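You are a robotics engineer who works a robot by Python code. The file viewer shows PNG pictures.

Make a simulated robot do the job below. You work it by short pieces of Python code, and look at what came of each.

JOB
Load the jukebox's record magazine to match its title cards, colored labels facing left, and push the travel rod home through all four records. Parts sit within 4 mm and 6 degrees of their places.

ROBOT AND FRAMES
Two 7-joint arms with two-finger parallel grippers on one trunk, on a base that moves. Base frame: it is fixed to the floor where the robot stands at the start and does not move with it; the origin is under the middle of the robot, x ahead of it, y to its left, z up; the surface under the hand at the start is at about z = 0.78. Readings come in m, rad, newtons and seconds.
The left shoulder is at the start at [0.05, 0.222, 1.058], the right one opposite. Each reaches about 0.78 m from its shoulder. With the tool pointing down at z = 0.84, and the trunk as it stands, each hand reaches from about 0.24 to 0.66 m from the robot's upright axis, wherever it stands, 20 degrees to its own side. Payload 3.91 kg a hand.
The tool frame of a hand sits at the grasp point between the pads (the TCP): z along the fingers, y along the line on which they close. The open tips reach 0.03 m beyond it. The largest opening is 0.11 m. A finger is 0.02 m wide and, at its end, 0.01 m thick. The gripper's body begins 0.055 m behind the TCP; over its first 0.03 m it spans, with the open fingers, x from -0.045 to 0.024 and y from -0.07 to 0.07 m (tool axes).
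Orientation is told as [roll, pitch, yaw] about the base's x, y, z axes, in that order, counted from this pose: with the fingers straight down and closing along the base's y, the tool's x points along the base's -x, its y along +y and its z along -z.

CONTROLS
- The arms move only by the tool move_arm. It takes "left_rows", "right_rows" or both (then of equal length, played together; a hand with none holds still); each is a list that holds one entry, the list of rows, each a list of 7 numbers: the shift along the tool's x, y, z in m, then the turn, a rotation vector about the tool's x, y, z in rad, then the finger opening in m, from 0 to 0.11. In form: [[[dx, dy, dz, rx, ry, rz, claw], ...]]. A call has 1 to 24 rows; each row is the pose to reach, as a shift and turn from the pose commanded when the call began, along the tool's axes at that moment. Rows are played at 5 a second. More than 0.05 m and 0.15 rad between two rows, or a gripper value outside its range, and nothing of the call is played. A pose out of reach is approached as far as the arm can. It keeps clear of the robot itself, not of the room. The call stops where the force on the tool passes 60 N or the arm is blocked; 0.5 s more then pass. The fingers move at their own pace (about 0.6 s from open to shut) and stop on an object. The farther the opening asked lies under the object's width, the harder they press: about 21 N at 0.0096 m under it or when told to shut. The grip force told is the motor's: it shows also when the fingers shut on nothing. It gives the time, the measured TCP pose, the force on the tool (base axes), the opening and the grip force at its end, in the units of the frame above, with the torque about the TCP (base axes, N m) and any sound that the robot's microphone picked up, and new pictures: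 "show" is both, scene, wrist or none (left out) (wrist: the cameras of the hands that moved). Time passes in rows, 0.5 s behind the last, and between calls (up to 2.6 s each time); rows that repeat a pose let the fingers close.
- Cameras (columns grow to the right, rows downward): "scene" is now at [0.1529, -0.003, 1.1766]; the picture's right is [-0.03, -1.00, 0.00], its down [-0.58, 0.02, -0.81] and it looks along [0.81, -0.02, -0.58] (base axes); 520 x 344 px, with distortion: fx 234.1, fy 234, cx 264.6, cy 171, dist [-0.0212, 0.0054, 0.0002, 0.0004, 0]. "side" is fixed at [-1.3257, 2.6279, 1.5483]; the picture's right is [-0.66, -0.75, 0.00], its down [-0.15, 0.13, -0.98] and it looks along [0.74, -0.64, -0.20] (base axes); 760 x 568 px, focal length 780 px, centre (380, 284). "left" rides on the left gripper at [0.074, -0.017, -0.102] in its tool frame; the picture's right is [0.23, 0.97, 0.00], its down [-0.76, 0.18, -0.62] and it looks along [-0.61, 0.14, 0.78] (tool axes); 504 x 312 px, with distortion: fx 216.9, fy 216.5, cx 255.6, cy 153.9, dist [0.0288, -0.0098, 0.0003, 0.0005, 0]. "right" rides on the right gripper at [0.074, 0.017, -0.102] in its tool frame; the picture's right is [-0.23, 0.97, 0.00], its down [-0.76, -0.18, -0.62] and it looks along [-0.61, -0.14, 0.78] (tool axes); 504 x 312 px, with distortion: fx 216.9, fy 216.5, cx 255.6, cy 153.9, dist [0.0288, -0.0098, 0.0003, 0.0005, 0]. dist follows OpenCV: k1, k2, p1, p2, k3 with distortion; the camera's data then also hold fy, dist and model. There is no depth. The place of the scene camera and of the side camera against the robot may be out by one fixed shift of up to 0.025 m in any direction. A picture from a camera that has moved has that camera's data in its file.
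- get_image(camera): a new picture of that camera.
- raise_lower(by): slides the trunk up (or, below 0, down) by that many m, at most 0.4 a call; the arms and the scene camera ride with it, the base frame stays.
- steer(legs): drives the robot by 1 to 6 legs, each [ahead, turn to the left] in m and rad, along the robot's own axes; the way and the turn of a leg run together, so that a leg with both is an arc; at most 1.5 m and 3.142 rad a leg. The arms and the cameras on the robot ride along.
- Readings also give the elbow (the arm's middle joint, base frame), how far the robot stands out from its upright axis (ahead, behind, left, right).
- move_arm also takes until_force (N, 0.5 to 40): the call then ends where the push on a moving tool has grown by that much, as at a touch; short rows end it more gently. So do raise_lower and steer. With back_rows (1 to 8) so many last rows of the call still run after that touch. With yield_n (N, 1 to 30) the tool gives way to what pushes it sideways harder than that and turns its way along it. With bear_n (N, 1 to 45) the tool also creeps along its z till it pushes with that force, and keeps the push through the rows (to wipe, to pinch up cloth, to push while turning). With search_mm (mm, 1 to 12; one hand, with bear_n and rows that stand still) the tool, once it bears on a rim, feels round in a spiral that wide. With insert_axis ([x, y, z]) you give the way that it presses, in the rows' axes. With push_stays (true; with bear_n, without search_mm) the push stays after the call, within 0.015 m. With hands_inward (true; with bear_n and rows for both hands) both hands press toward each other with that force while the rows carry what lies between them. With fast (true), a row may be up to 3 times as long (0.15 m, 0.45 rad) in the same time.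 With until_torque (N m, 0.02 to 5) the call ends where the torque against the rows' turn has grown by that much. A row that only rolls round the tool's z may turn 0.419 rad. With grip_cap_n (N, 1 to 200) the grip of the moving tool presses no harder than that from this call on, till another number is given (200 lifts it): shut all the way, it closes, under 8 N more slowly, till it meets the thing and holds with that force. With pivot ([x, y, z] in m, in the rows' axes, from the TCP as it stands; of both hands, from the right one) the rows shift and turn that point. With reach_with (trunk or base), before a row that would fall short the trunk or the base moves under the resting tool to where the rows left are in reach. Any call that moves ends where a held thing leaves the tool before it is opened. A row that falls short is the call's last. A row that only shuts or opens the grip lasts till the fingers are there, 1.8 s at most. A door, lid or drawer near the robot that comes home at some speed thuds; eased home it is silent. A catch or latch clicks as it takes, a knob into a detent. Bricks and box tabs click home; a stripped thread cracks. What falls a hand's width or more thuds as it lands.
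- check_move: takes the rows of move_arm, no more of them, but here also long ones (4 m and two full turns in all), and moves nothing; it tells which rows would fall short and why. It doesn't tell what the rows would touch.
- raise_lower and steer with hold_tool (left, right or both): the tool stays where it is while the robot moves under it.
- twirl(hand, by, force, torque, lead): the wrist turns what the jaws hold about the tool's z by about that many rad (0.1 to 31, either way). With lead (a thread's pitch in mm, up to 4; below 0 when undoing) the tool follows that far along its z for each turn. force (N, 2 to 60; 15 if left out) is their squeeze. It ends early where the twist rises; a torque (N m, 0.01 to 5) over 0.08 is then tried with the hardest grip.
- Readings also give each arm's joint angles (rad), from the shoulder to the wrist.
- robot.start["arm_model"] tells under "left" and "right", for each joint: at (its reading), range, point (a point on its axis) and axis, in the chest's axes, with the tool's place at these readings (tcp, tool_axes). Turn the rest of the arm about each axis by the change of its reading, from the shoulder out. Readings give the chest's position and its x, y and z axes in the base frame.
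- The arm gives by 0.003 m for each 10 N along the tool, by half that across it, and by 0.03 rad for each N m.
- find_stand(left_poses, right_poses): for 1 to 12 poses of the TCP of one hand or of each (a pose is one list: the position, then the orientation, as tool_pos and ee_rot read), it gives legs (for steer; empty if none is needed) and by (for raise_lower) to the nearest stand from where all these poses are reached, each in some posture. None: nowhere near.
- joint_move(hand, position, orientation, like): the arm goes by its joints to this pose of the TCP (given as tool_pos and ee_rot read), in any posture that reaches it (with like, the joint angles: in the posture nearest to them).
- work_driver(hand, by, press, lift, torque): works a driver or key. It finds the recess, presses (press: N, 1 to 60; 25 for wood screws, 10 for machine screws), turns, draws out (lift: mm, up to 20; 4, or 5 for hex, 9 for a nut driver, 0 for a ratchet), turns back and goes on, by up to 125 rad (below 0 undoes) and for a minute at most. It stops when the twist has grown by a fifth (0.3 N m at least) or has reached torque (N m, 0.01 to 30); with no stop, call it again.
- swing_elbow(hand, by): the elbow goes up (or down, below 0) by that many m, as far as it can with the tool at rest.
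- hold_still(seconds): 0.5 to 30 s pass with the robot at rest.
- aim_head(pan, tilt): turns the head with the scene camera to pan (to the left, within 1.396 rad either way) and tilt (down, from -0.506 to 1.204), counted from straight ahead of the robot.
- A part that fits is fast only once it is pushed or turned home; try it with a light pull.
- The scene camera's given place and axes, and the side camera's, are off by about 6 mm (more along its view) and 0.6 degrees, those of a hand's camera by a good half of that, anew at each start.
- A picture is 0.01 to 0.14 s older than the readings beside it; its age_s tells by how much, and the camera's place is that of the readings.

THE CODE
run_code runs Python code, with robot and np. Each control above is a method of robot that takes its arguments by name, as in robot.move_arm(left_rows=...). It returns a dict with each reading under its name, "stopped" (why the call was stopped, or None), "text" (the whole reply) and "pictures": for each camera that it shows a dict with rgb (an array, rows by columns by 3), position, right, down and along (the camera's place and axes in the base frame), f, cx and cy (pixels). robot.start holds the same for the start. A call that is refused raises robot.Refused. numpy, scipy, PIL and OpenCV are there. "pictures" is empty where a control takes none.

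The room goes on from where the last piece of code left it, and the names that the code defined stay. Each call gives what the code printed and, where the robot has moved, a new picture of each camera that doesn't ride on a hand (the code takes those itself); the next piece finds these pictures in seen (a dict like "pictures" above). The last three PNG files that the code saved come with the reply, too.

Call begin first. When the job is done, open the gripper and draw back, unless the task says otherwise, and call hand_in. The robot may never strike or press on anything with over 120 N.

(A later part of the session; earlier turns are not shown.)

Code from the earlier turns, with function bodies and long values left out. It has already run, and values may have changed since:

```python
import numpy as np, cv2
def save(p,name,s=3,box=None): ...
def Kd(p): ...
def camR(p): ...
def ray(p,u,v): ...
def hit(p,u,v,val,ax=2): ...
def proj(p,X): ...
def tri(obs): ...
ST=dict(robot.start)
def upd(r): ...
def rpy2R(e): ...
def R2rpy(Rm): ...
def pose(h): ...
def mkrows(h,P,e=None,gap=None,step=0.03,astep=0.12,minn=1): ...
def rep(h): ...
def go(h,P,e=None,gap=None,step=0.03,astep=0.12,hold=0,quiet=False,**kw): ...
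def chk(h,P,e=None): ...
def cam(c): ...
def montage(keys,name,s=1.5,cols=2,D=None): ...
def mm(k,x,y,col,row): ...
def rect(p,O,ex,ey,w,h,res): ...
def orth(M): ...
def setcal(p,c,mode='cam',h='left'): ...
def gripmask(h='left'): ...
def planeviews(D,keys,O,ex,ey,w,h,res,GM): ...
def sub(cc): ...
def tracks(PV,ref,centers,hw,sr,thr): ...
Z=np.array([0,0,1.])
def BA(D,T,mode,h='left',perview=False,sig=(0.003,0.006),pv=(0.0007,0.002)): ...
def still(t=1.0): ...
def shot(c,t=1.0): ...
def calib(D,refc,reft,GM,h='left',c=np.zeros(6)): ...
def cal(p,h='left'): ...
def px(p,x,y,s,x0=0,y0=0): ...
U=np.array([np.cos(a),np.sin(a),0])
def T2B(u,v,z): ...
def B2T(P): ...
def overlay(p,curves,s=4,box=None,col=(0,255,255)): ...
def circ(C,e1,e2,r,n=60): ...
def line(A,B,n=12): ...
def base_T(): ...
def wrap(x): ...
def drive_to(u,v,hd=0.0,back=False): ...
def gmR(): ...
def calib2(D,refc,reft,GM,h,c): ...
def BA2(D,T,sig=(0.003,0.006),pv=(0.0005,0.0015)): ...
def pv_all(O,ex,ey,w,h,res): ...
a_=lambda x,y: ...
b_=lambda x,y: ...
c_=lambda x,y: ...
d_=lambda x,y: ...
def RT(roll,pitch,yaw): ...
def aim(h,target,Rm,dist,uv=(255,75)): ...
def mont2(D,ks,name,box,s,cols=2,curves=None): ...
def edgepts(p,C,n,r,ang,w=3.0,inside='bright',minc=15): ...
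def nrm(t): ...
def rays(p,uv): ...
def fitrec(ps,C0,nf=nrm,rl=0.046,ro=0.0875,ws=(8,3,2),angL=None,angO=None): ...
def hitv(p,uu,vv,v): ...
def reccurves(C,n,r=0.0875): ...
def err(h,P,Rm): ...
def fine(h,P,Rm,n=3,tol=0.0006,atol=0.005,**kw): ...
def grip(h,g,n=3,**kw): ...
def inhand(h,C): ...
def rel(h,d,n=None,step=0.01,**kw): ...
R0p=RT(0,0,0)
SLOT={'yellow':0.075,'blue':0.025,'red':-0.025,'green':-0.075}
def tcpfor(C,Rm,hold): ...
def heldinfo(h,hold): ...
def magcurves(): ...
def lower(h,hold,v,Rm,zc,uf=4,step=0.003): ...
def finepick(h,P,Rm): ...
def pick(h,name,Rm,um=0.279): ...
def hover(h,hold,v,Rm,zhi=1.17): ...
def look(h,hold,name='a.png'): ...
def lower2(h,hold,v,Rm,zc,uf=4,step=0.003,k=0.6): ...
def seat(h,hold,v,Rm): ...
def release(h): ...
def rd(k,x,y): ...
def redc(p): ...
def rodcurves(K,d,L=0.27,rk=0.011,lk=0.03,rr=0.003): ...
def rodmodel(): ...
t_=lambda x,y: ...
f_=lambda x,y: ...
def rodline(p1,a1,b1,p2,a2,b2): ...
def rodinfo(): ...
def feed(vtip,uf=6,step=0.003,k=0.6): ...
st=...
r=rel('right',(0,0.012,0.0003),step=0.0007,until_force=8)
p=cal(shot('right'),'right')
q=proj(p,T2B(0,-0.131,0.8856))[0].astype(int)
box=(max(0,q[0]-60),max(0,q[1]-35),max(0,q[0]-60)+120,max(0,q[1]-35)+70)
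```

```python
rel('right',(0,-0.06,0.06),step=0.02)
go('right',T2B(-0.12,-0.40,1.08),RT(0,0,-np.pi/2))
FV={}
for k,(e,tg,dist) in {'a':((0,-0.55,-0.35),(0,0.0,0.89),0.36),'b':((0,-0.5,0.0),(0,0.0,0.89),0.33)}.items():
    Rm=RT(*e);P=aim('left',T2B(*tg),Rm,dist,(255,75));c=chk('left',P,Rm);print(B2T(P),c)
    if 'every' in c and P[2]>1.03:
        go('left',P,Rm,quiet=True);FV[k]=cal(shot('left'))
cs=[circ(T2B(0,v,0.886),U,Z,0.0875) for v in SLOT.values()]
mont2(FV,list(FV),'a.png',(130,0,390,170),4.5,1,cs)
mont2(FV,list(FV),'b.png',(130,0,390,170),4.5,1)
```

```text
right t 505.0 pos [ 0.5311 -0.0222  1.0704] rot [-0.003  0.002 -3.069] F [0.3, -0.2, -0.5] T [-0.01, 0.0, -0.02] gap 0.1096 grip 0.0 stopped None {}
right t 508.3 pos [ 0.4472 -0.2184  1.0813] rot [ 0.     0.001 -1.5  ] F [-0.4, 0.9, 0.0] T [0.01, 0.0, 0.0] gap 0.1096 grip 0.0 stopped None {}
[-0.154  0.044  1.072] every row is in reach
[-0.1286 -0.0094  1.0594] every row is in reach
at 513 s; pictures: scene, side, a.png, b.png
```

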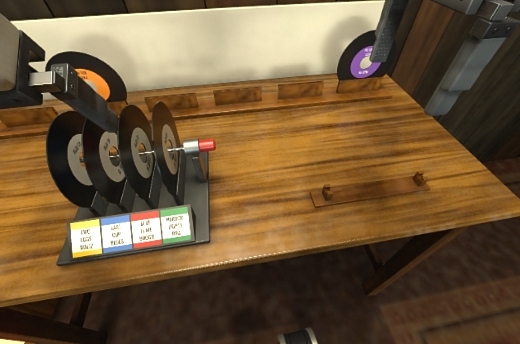

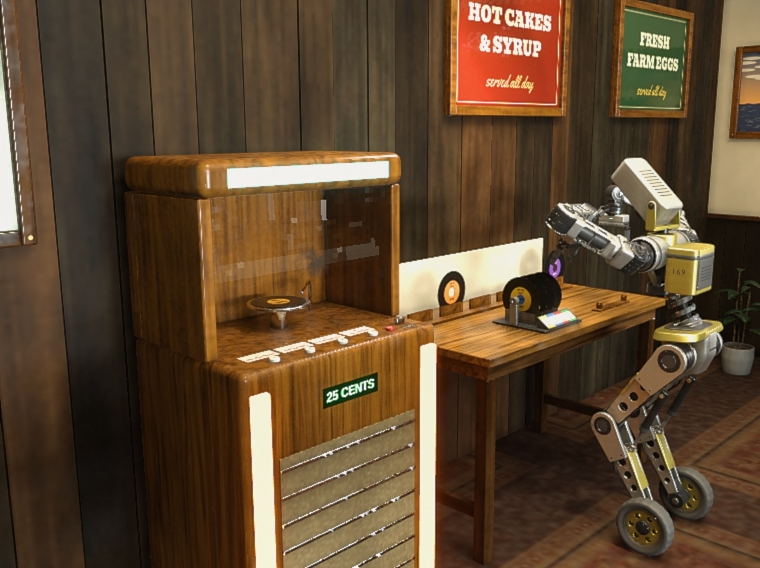

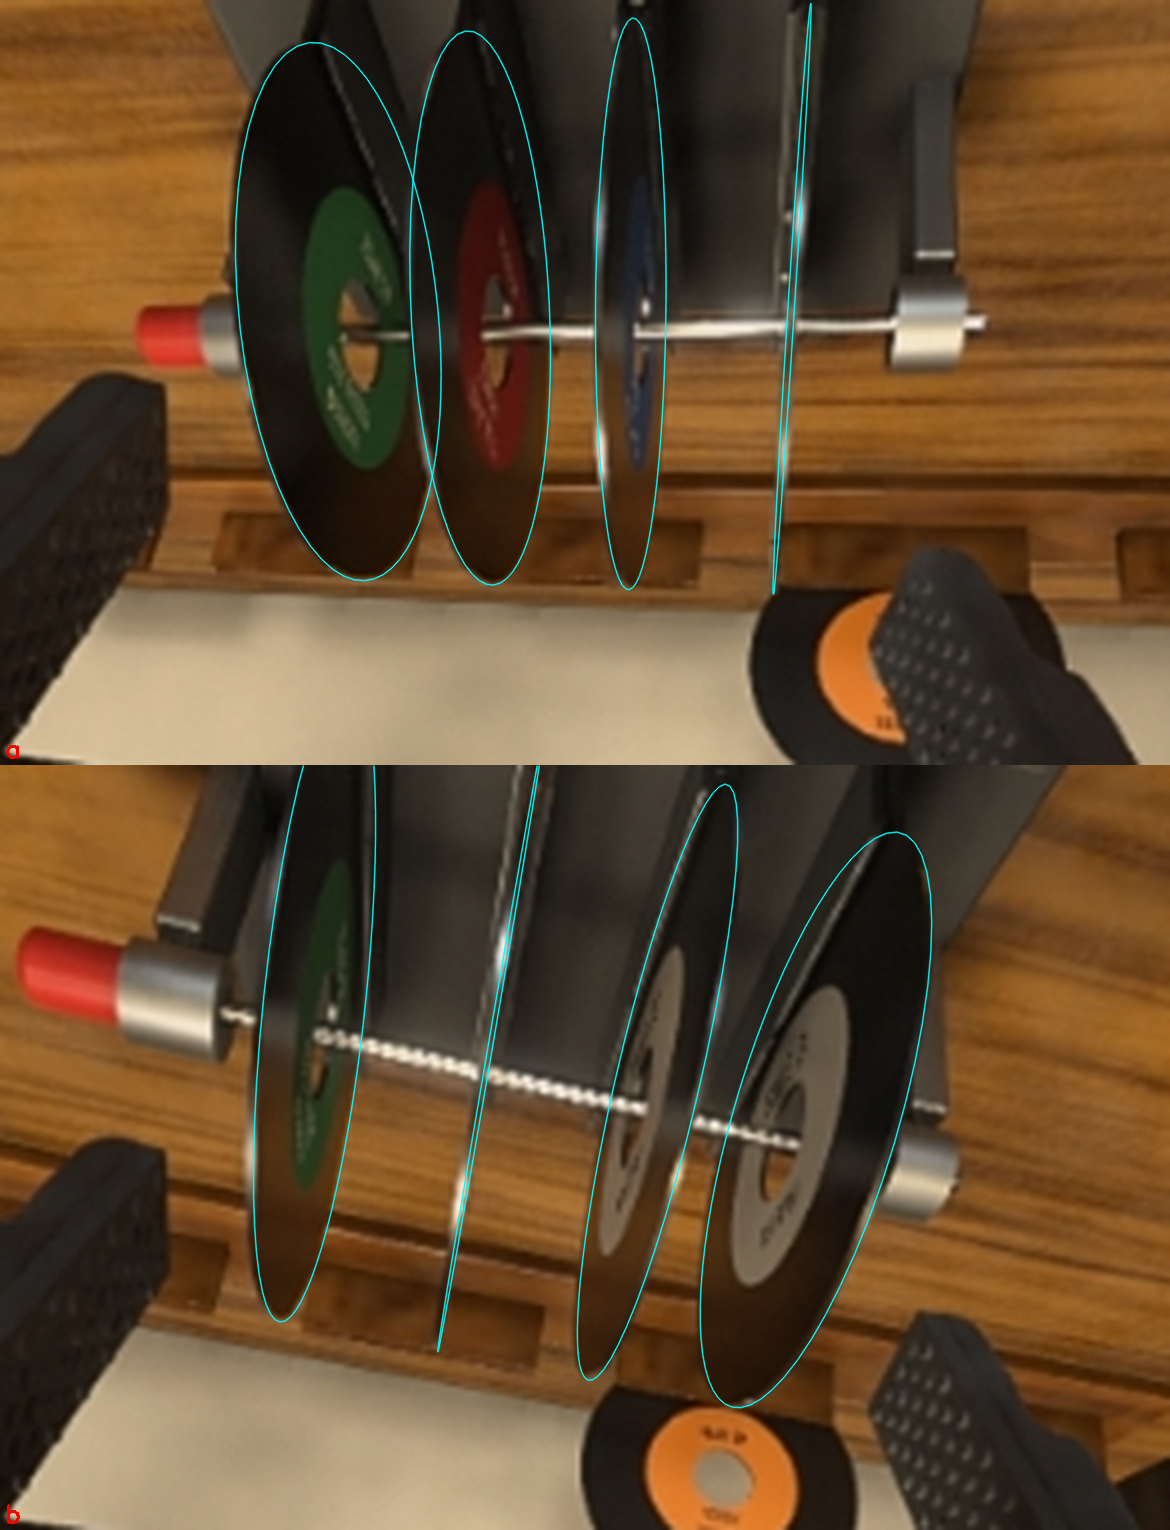

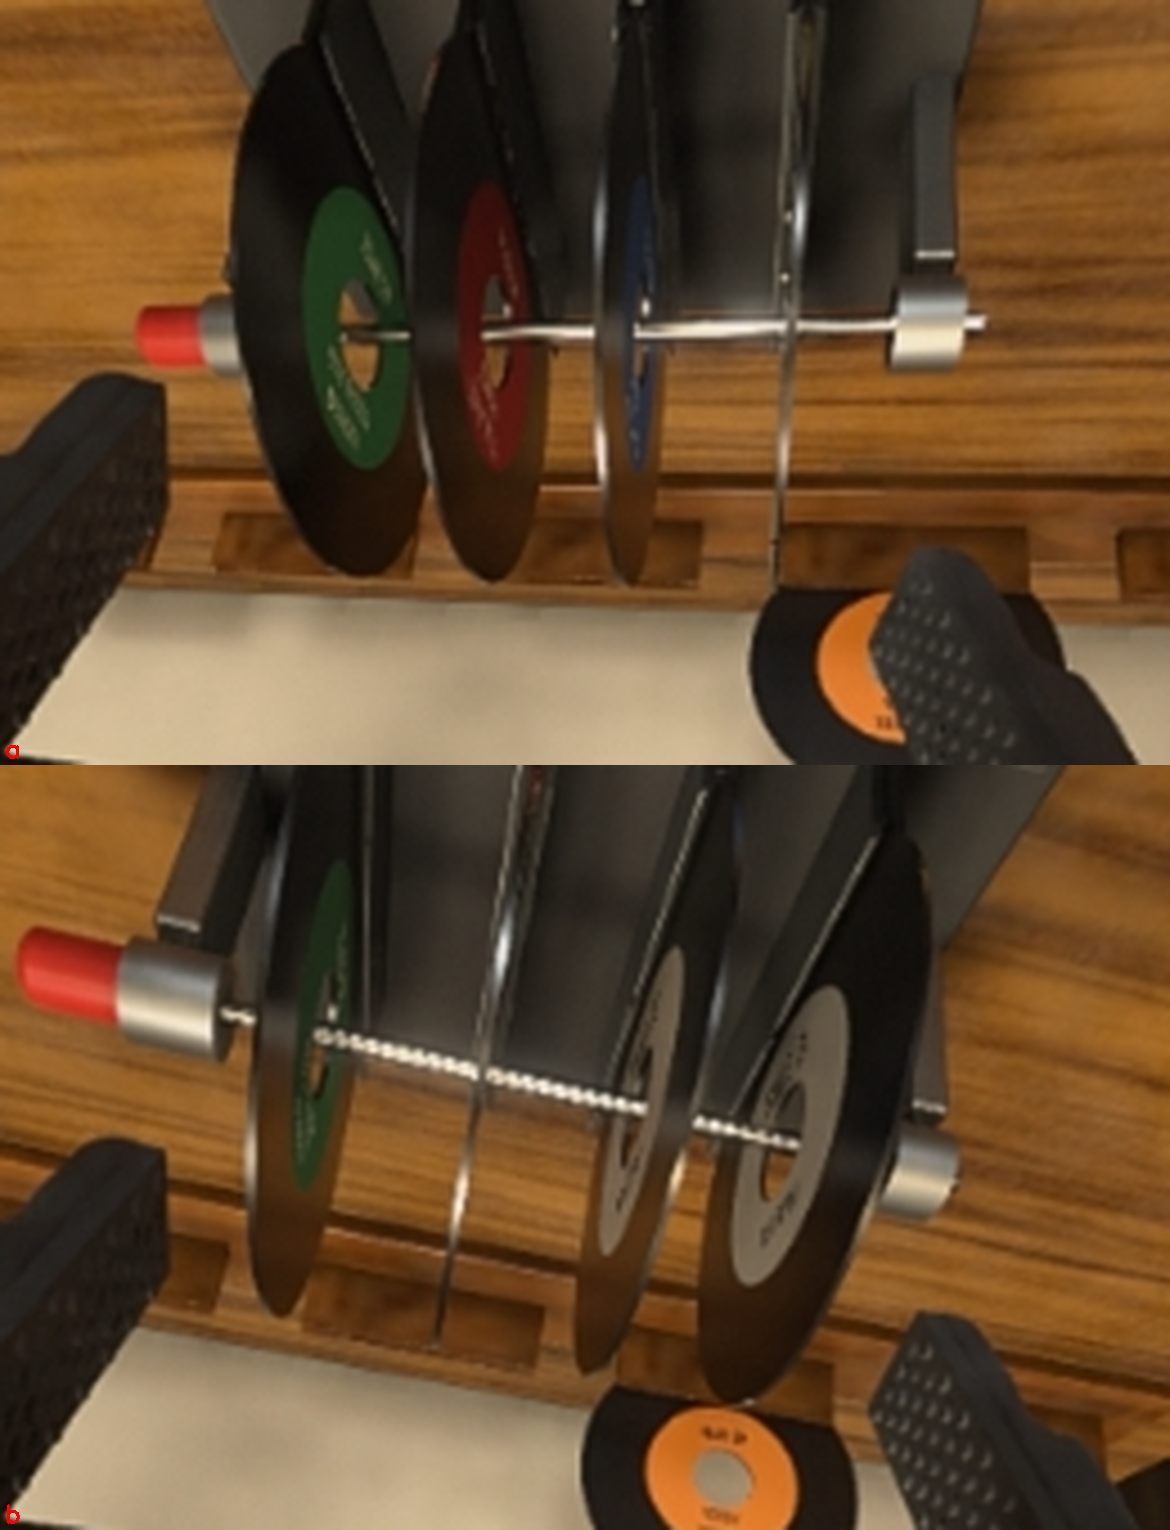

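```python
go('left',T2B(-0.14,0.15,1.12),R0p,gap=0.11)
r=upd(robot.steer(legs=[[-0.12,0]]));print(r['stopped'],base_T())
upd(robot.aim_head(pan=0.0,tilt=0.65));still(2);rep('left');rep('right')
save(cam('scene'),'a.png',3);save(cam('side'),'b.png',5,(400,230,660,350))
```

```text
left t 514.8 pos [0.3842 0.3273 1.1192] rot [-0.007  0.001  0.072] F [-0.6, -0.4, 0.6] T [-0.01, -0.02, 0.01] gap 0.1099 grip 0.0 stopped None {}
None (np.float64(-0.5934159393548305), np.float64(-0.17509830469600543), 0.015)
left t 519.5 pos [0.2654 0.3152 1.1192] rot [-0.006 -0.002  0.074] F [-0.1, 0.8, -0.3] T [0.0, 0.01, -0.01] gap 0.1099 grip 0.0 stopped None {}
right t 519.5 pos [ 0.3247 -0.2285  1.081 ] rot [ 0.     0.001 -1.502] F [-0.6, 0.3, -0.2] T [0.0, -0.02, 0.01] gap 0.1096 grip 0.0 stopped None {}
at 520 s; pictures: scene, side, a.png, b.png
```

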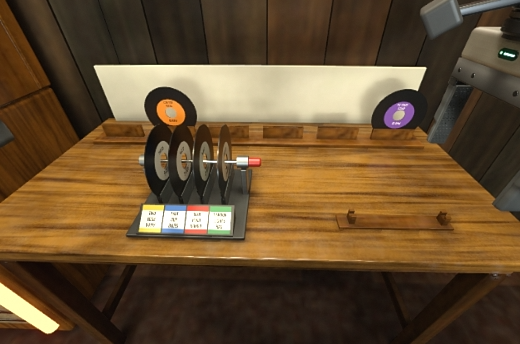

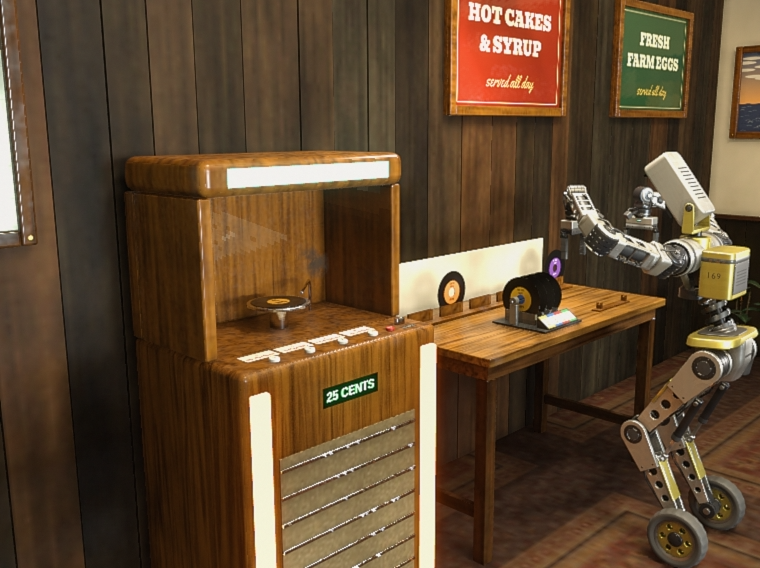

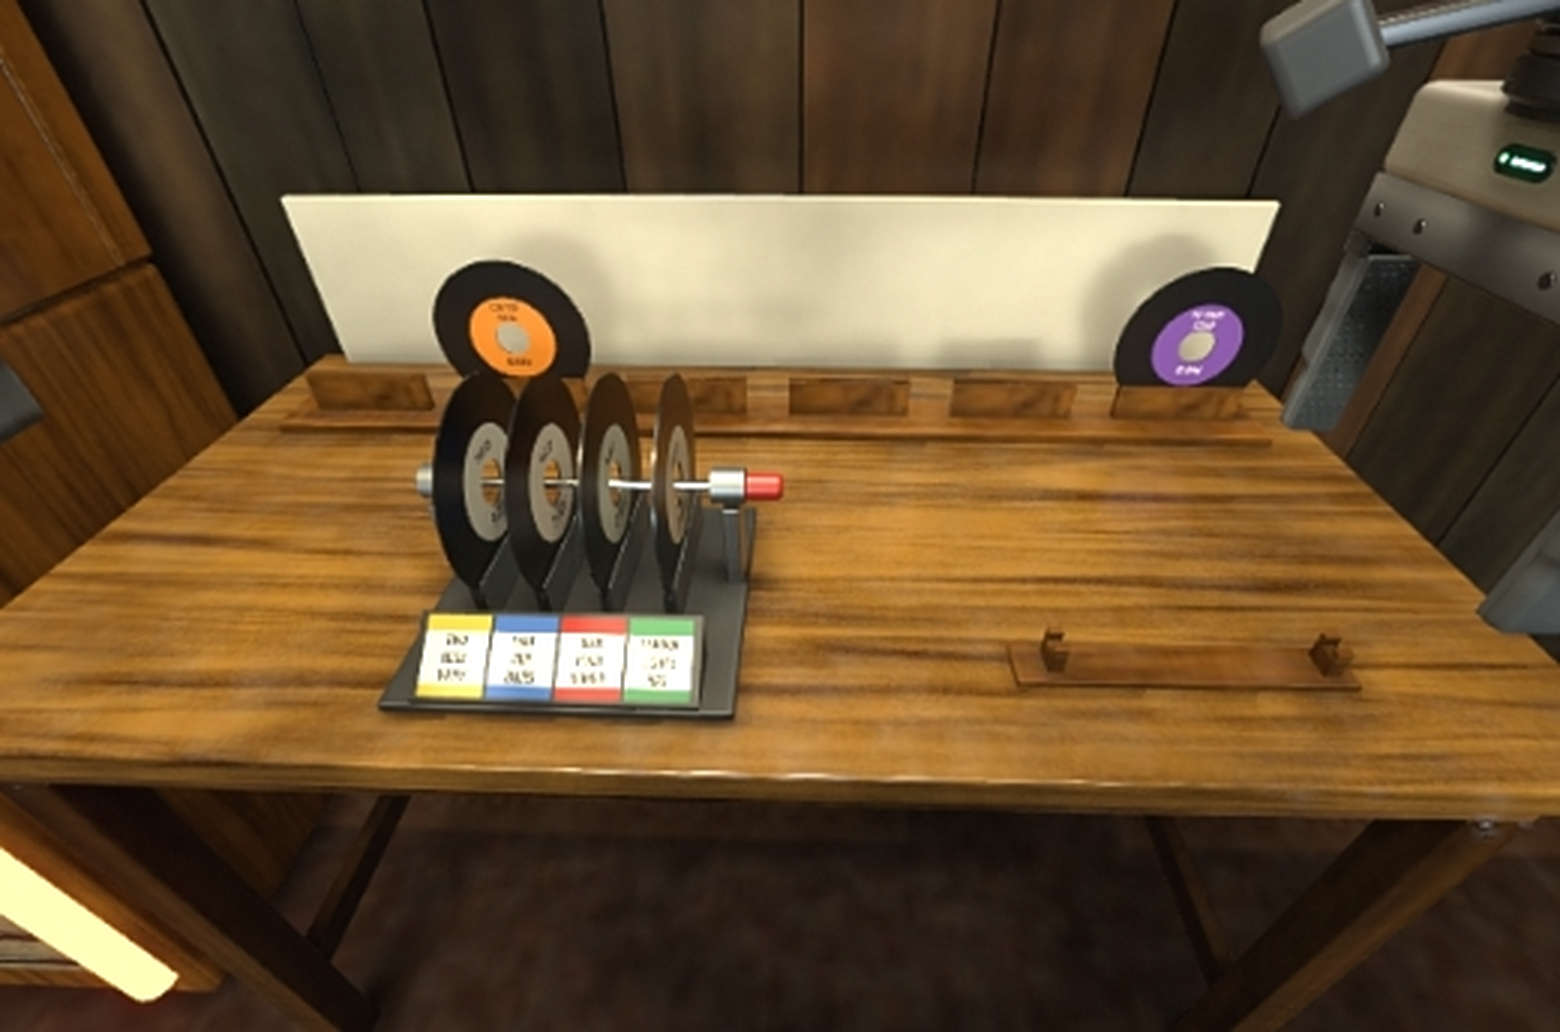

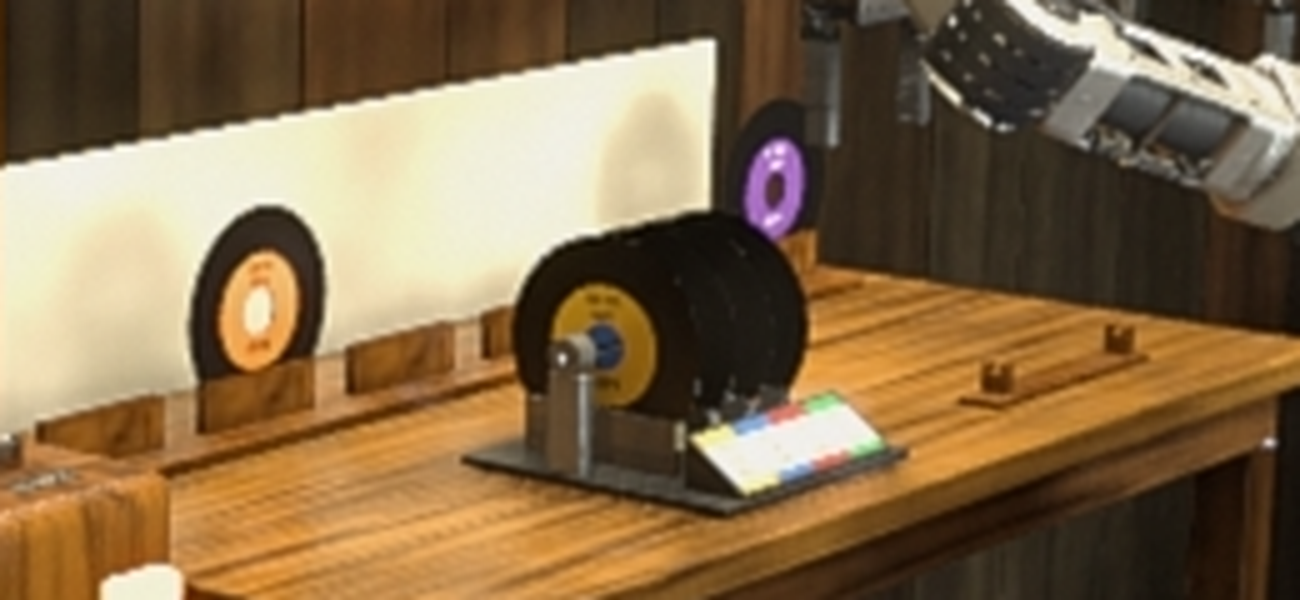

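Request:
hand_in()

```text
Handed in.
```

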